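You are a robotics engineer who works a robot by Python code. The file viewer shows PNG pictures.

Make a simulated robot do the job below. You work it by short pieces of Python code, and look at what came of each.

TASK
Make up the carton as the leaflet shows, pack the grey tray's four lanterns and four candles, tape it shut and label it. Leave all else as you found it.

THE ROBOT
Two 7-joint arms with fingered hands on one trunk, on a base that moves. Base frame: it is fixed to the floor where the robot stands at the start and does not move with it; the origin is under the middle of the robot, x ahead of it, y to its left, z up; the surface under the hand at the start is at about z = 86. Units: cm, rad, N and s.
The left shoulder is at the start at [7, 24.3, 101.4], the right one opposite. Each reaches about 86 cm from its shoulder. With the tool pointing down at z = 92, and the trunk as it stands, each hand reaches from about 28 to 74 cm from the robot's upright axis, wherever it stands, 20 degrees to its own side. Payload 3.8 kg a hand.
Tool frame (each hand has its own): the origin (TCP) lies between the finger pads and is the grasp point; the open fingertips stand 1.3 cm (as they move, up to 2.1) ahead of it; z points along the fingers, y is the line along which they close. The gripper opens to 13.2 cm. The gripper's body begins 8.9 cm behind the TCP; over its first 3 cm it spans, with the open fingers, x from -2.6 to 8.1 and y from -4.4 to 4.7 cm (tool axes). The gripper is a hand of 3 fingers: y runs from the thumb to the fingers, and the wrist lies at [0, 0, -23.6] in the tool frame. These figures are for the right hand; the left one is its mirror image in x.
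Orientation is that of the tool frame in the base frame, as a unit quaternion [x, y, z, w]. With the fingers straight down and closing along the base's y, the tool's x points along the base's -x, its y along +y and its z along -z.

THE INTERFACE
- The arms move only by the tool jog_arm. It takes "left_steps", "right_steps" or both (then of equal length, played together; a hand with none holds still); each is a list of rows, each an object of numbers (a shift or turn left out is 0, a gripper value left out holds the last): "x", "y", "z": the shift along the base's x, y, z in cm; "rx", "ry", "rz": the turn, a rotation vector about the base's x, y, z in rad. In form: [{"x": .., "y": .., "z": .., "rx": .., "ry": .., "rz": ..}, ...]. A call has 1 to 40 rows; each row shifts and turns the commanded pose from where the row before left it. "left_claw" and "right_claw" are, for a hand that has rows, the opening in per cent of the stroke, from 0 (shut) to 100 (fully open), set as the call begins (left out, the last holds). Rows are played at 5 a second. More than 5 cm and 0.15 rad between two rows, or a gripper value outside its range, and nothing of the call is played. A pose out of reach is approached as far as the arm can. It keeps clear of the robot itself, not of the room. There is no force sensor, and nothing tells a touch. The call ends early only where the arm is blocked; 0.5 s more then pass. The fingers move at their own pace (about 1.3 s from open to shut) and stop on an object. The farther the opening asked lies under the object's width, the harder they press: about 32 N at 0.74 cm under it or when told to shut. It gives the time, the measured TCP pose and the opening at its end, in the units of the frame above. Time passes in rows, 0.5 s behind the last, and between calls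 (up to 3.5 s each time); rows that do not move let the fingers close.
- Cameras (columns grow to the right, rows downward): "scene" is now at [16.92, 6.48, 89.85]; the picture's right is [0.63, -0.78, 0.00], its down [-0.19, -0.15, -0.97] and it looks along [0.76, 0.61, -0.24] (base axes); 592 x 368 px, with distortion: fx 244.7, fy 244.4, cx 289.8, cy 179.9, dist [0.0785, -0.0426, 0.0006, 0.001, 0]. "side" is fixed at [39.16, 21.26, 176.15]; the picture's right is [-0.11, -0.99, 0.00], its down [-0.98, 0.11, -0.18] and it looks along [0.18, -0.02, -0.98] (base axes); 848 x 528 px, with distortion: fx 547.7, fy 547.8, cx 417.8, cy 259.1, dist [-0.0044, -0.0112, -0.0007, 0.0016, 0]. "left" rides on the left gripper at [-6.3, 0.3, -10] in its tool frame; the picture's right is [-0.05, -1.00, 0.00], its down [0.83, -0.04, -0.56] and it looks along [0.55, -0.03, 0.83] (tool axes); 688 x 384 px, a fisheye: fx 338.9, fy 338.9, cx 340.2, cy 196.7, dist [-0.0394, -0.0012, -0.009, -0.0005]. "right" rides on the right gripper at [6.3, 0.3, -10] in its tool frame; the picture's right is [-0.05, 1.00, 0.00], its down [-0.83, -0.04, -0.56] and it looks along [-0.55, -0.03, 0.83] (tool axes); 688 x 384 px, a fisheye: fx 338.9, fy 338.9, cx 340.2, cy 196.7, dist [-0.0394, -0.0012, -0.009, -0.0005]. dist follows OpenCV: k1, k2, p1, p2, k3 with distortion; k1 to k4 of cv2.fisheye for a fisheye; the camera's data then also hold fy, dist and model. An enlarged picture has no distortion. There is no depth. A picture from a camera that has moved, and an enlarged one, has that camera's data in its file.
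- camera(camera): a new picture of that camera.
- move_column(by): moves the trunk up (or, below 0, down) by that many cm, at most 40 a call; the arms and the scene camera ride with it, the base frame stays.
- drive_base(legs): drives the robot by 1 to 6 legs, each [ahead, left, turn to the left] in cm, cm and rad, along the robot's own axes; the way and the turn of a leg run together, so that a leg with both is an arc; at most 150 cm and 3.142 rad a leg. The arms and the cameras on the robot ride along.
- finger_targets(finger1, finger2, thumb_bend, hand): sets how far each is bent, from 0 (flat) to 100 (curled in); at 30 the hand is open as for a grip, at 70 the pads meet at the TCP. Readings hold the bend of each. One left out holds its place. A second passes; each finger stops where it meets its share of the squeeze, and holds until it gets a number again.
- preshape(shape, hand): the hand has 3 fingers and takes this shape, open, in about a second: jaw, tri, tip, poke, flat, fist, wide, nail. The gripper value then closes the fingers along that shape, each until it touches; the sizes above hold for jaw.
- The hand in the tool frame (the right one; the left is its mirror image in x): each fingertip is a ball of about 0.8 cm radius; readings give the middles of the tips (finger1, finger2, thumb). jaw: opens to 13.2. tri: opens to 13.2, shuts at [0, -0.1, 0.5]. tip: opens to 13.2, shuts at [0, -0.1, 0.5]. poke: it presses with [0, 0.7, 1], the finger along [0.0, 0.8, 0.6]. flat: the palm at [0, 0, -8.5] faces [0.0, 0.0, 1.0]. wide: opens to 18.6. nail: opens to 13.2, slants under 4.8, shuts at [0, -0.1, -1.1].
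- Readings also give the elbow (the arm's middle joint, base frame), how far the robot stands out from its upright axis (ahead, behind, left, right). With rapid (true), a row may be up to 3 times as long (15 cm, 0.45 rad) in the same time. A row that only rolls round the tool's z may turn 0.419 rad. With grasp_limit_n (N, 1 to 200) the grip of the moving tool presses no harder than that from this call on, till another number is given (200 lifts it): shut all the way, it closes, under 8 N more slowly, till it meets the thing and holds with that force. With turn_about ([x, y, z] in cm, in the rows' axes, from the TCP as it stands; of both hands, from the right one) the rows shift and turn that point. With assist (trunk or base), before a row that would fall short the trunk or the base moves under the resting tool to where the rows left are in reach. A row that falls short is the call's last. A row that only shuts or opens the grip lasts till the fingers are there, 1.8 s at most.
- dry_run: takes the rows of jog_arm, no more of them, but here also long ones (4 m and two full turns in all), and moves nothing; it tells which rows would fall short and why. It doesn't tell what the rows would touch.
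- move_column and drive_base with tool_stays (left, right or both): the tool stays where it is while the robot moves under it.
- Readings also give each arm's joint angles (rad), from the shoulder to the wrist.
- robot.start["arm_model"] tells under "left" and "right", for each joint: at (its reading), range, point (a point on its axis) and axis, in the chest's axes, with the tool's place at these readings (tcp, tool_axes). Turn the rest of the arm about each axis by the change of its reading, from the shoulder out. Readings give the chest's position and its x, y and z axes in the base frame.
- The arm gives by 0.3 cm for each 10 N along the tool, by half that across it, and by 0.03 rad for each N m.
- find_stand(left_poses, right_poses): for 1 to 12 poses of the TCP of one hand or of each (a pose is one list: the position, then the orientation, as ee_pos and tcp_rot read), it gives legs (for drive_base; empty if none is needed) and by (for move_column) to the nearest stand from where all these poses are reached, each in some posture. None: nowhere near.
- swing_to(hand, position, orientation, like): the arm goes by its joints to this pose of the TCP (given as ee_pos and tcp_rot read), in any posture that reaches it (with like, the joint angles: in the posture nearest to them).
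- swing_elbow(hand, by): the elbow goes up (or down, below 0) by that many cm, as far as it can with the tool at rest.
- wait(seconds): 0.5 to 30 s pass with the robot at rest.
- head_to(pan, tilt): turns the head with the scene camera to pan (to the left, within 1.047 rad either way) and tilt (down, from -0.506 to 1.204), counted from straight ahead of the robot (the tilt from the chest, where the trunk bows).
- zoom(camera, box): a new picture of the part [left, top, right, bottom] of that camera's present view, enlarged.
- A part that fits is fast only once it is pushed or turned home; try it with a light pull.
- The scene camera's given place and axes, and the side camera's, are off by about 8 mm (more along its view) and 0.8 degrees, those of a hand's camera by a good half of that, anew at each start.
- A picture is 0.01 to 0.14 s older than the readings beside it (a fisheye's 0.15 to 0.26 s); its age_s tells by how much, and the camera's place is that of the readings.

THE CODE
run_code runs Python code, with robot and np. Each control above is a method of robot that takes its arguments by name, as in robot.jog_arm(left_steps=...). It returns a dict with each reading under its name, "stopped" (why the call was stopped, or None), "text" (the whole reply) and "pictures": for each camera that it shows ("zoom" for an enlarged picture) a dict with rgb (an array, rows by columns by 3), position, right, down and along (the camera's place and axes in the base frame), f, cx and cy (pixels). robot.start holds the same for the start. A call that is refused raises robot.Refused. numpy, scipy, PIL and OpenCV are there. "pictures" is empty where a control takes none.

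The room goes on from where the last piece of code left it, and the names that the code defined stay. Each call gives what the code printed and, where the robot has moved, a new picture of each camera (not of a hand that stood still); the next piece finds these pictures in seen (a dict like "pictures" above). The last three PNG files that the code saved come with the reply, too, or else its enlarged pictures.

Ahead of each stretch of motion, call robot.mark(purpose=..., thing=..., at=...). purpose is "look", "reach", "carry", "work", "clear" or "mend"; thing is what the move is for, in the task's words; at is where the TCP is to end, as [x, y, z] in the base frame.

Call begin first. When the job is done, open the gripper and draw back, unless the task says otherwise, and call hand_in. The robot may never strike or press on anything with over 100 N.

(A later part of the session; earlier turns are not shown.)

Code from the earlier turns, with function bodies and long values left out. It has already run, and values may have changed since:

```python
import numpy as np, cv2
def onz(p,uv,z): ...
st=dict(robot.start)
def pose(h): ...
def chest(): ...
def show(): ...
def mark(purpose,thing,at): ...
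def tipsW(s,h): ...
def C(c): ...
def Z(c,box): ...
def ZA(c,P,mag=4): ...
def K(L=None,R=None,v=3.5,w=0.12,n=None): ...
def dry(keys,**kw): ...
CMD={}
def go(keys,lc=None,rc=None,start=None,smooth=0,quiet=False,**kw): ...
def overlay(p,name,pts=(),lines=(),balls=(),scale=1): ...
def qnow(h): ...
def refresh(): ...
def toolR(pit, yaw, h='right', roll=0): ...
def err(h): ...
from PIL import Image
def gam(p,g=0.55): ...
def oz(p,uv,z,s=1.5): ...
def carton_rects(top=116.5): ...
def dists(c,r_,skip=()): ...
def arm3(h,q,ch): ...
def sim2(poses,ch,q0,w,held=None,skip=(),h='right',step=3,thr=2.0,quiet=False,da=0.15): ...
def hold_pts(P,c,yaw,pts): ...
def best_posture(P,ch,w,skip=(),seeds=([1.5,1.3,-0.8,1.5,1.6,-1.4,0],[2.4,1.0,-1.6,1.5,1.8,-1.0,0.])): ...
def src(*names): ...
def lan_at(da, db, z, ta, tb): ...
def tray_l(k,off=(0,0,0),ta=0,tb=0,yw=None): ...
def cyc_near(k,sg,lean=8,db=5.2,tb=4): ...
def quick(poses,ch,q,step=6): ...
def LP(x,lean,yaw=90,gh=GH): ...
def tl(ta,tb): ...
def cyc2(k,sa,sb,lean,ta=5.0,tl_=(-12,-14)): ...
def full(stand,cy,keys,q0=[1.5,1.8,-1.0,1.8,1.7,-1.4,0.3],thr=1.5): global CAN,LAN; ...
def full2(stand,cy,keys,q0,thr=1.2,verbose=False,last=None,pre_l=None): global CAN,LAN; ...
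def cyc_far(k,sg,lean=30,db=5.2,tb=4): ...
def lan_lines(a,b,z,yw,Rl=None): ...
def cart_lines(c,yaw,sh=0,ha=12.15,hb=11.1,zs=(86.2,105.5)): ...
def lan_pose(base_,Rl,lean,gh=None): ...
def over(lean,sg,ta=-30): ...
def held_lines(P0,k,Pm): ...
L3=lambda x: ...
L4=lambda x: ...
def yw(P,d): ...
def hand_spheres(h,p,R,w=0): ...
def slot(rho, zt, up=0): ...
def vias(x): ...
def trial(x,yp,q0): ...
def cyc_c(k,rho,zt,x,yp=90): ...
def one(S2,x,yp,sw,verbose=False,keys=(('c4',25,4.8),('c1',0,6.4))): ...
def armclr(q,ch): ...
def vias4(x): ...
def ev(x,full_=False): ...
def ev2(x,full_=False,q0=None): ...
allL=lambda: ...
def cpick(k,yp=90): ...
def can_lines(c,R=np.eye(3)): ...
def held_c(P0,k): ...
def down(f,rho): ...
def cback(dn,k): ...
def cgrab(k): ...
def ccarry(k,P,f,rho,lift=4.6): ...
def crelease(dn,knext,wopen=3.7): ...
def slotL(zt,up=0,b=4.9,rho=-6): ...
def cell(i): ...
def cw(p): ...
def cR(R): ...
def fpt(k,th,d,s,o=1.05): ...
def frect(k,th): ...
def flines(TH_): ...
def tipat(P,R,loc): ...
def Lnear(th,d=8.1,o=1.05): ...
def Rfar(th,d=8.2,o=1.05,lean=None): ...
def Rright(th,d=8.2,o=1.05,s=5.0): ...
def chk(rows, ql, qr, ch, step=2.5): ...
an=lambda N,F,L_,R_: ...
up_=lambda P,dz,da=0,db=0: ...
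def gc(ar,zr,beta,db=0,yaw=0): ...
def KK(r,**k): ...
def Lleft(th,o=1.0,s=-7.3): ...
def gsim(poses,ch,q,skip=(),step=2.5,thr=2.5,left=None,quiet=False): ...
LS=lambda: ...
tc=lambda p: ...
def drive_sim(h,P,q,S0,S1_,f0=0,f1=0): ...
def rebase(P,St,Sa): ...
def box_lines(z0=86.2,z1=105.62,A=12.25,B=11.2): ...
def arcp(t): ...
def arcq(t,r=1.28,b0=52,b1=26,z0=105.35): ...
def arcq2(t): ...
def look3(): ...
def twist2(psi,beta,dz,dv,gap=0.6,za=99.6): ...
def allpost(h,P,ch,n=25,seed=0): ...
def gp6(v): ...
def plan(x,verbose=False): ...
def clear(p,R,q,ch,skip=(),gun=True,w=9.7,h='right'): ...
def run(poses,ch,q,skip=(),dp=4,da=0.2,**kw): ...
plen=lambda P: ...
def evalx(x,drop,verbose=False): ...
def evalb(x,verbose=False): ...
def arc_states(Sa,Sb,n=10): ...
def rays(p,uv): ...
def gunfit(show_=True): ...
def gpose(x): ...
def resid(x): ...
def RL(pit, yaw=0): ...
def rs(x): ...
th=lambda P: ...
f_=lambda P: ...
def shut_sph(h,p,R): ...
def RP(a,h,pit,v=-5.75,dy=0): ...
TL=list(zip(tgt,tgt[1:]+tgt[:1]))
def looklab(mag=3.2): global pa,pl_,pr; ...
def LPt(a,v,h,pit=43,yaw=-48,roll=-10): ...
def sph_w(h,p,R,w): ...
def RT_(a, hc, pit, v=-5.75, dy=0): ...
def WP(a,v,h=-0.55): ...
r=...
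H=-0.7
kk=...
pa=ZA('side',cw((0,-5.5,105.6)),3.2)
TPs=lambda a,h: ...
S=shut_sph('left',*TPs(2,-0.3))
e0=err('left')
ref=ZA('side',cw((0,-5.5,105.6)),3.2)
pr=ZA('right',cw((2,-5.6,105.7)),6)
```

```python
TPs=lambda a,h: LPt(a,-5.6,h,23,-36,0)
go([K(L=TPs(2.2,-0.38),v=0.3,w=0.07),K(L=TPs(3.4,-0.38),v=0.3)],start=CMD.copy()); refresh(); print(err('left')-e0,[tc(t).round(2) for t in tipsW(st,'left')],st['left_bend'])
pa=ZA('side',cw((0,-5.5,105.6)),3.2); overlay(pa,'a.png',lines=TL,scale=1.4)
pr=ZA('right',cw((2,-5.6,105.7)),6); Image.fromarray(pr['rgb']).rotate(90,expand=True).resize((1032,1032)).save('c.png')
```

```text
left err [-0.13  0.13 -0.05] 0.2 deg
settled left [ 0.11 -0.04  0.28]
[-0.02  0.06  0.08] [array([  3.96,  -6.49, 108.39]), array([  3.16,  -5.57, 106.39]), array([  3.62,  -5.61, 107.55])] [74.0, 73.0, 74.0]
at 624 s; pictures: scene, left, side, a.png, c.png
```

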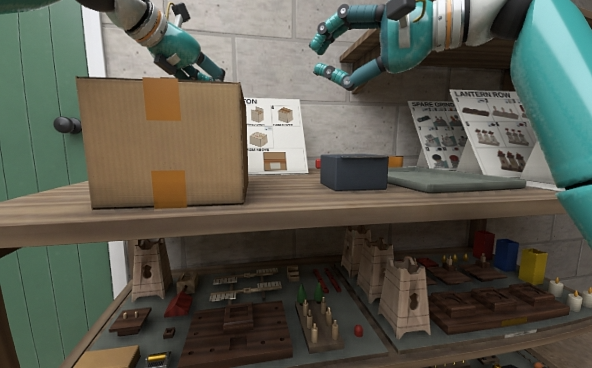

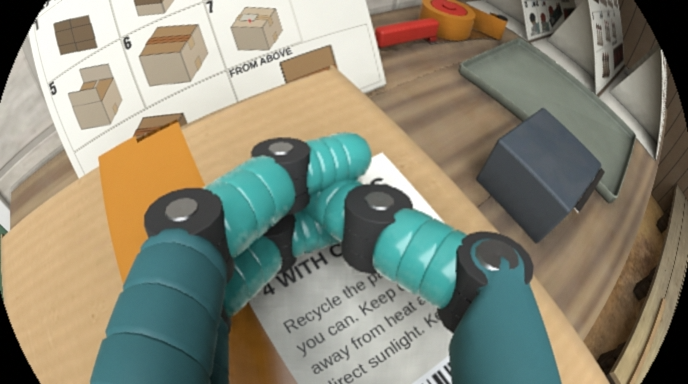

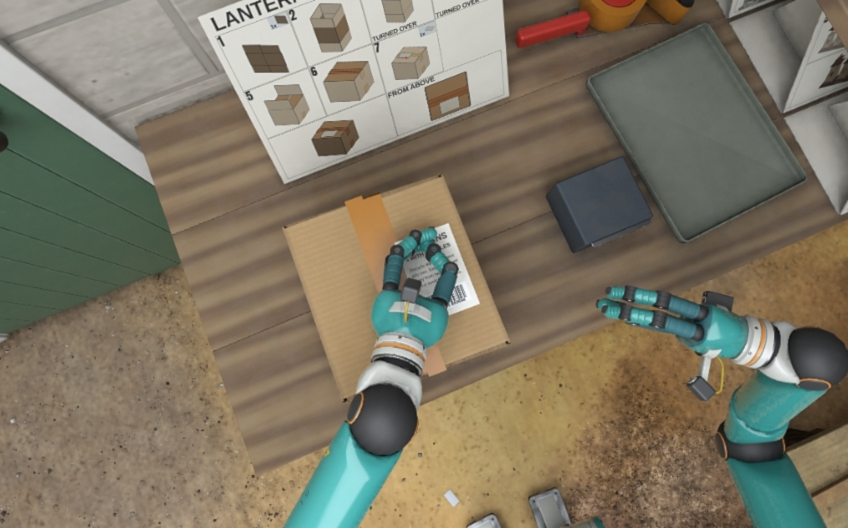

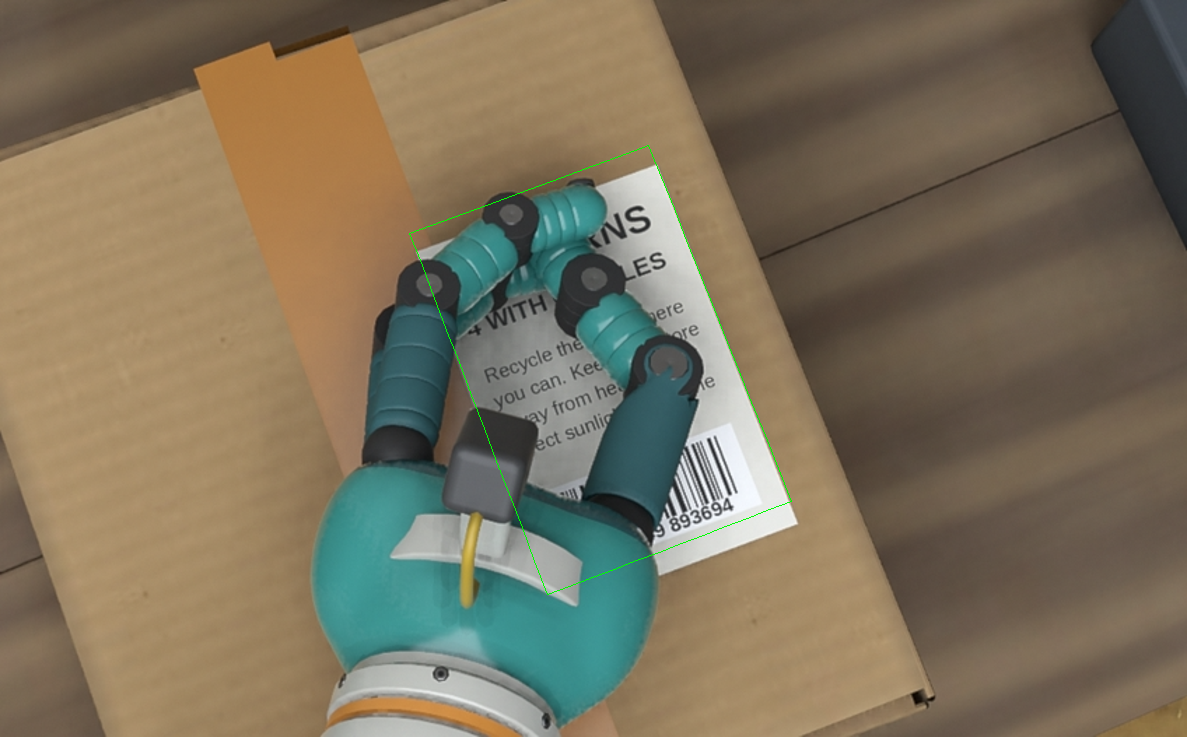

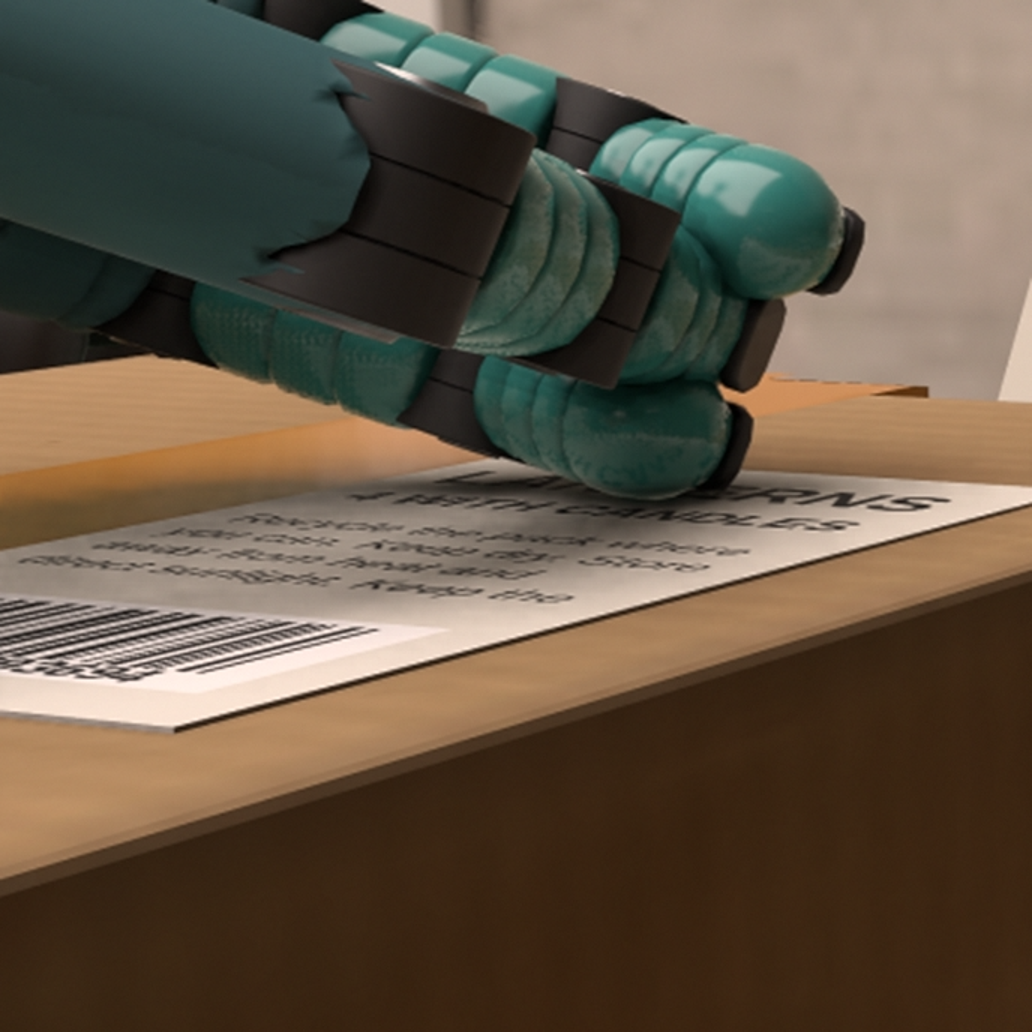

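```python
Pl=CMD['left']; L1=(Pl[0]+[-0.8,0.5,3.0],Pl[1]); L2=(np.array([-2.,-17,114]),toolR(20,-25,'left')); R2=(np.array([-2.5,-63,105.]),RL(2,30))
kk=[K(L=L1,v=1.5),K(L=L2,R=R2,v=3.2)]
q,mm,me,b=run([pose('right'),R2],chest(),qnow('right'),gun=False,w=13); print(mm,me,b)
q,mm,me,b=run([L1,L2],chest(),qnow('left'),gun=False,w=13,h='left'); print(mm,me,b)
r=dry(kk,start=CMD.copy(),smooth=1)
if 'every row is in reach' in r['text']:
    mark('clear','carton',L2[0])
    go(kk,lc=100,rc=100,start=CMD.copy(),smooth=1); refresh(); show()
    pa=ZA('side',cw((0,0,105.6)),2.2); overlay(pa,'a.png',scale=1.4)
    pb=ZA('scene',cw((-12,0,96)),2.0); overlay(pb,'b.png',scale=2)
```

```text
0.0661262575739956 2.0770256019717748e-05 (9,)
0.17977659429537196 0.0004339316428315665 (2.7767949276510335, 'carton', 'tip')
13 rows: every row is in reach
left fingertips at the last pose, as now bent (base frame): [[27.1, 31.3, 115.0], [26.1, 31.8, 112.9], [26.4, 31.9, 114.0]]
right fingertips at the last pose, as now bent (base frame): [[38.1, -11.6, 106.5], [39.9, -13.2, 106.6], [38.8, -12.6, 103.3]]
left err [-0.06 -0.13 -0.23] 0.4 deg
right err [-0.19 -0.07  0.03] 0.3 deg
settled right [0.01 0.22 0.22]
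left [ -2.17 -17.11 113.85] z [ 0.85 -0.39 -0.34] y [0.42 0.91 0.  ] w 13.18 q [ 1.49  2.04 -0.63  2.35  1.31 -0.57  2.44] elb [-43.78  13.05 119.16]
right [ -2.67 -62.85 105.25] z [ 0.87  0.5  -0.03] y [0.03 0.02 1.  ] w 13.17 q [ 0.76  0.4   0.5   2.46  0.94 -1.29 -0.1 ] elb [-35.07 -75.67  78.25]
base [-55.16 -40.49  -0.29] trunk [-37.4, 10.8] t 628.2
at 628 s; pictures: scene, right, left, side, a.png, b.png
```

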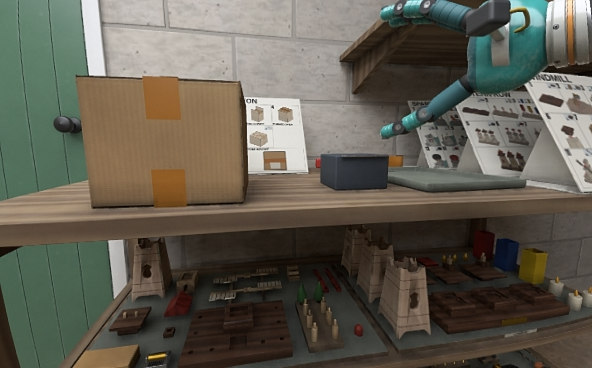

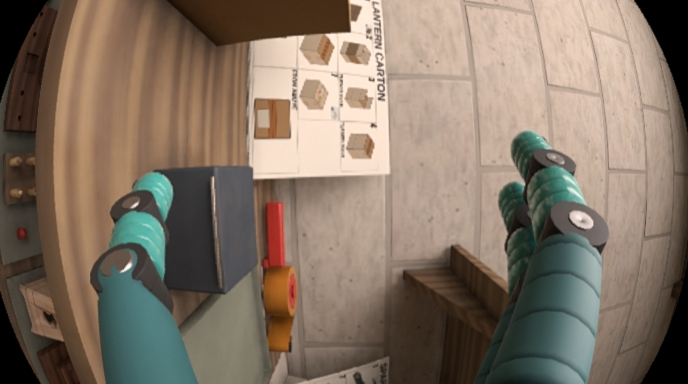

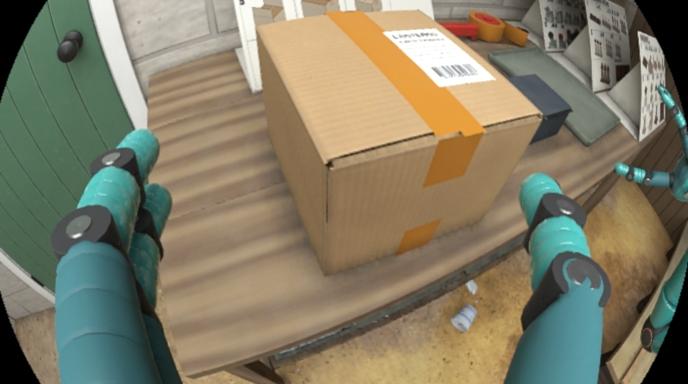

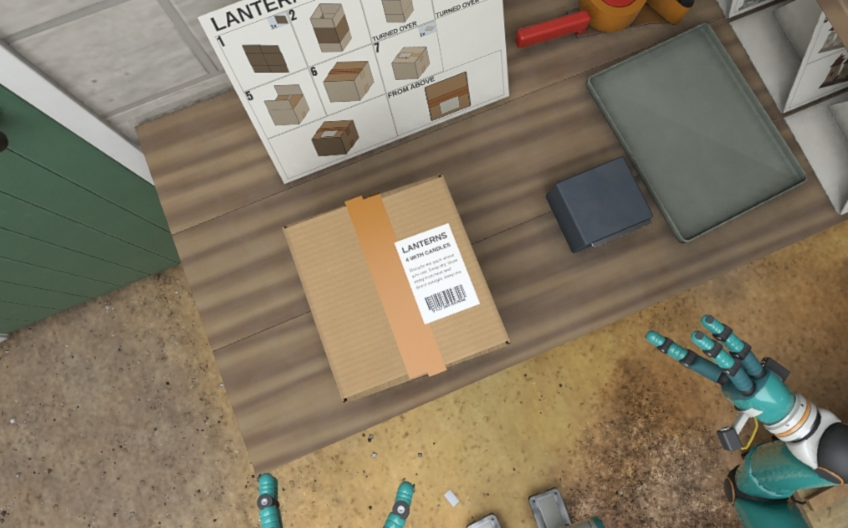

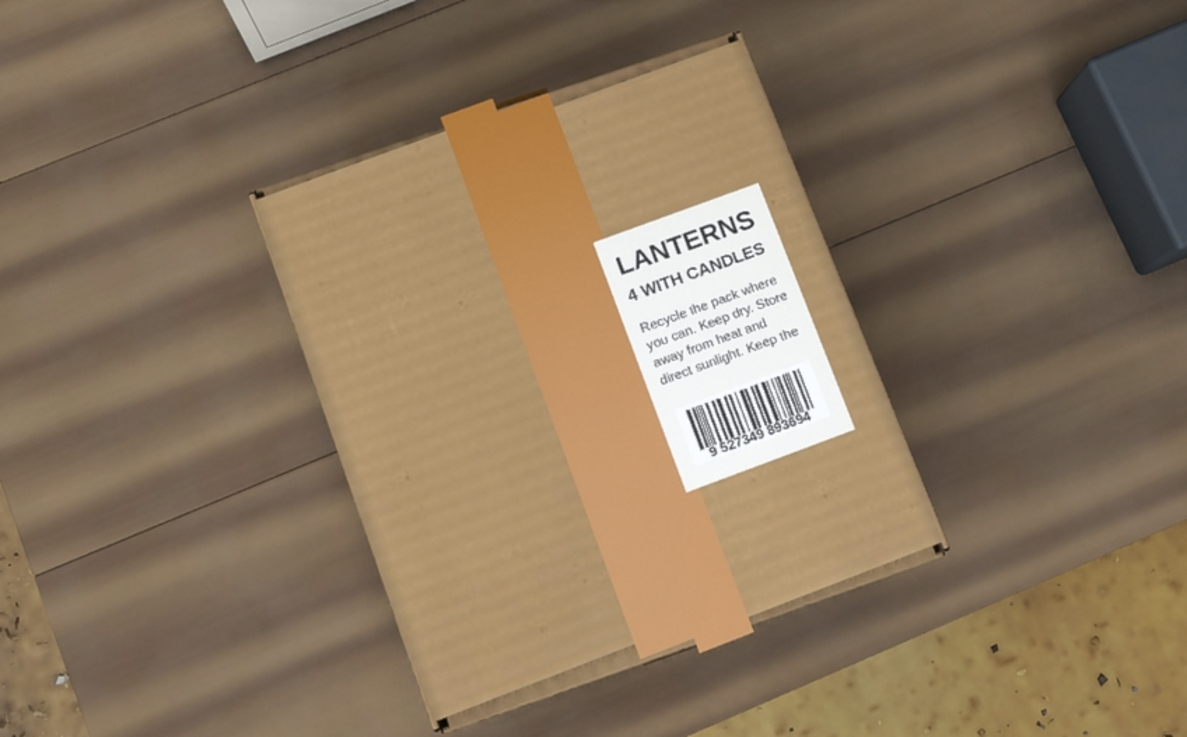

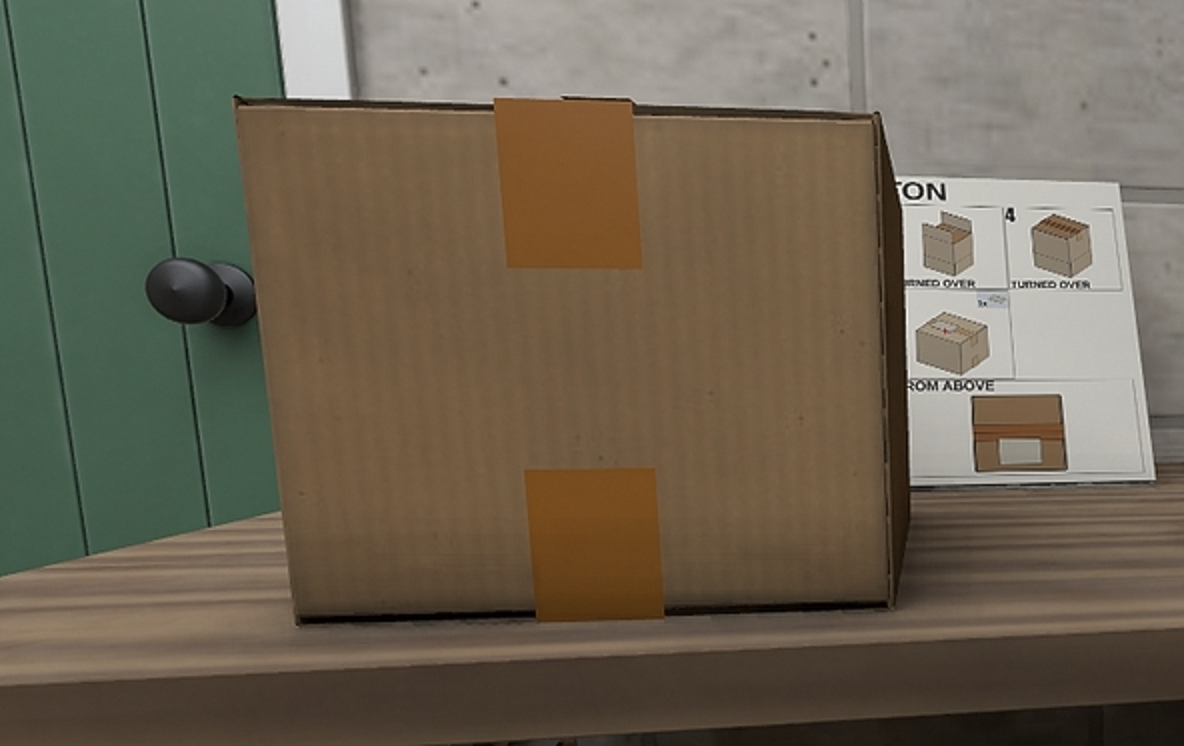

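```python
s0=np.asarray(robot.start['pictures']['side']['rgb']); s1=np.asarray(C('side')['rgb'])
Image.fromarray(np.vstack([s0,s1]).astype('uint8')).save('a.png')
p=Z('left',[430,270,500,345]); gam(p,0.9).save('b.png'); print(onz(p,(340,440),2))
print([tc(onz(pa,np.array(u)/1.4,105.65)).round(1) for u in((594,242),(759,183),(854,430),(686,492))])
print(list(robot.start['pictures']))
Image.fromarray(np.vstack([np.asarray(robot.start['pictures'][h]['rgb']) for h in('left','right')]).astype('uint8')).save('c.png')
```

```text
[ -2.66 -75.05   2.  ]
[array([  5.1,  -1.9, 105.6]), array([  5.1,  -9.5, 105.6]), array([ -6.4,  -9.3, 105.6]), array([ -6.3,  -1.7, 105.6])]
['scene', 'right', 'left', 'side']
at 628 s; pictures: a.png, b.png, c.png
```

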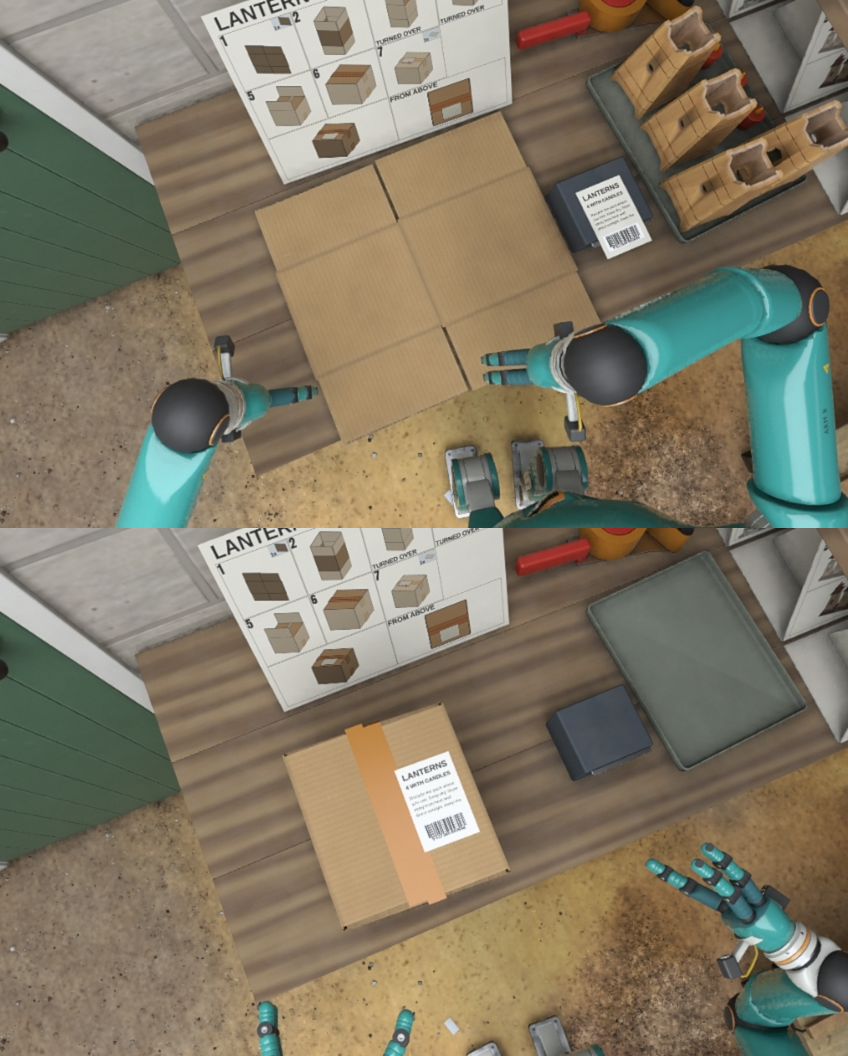

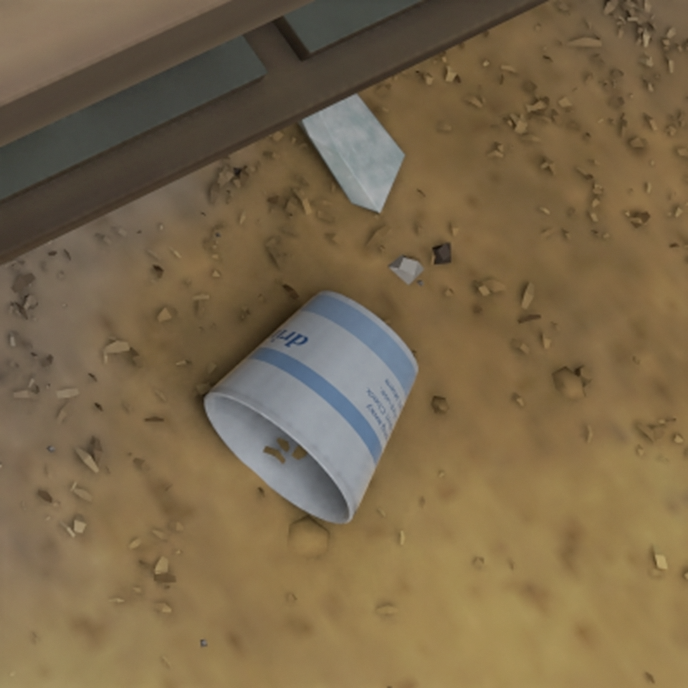

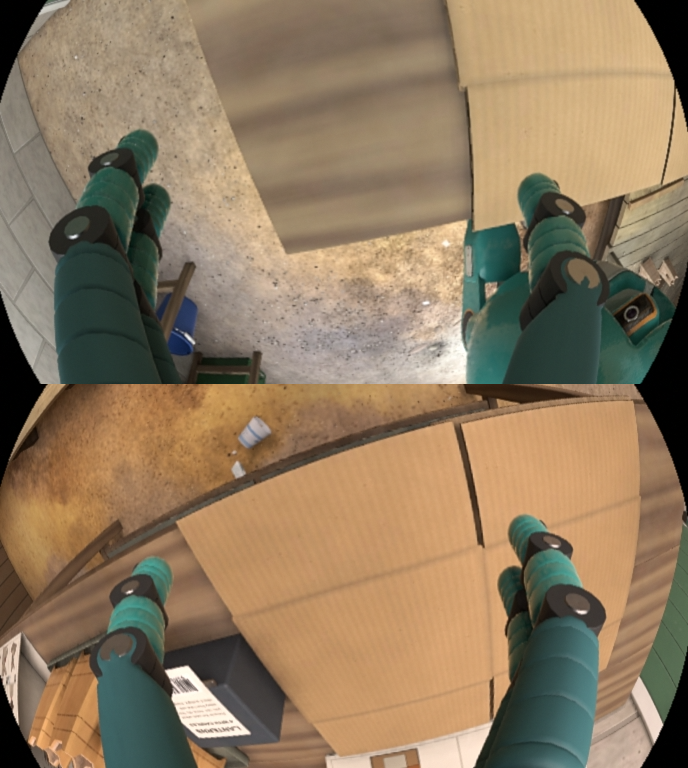

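Request:
hand_in()

```text
Handed in.
```

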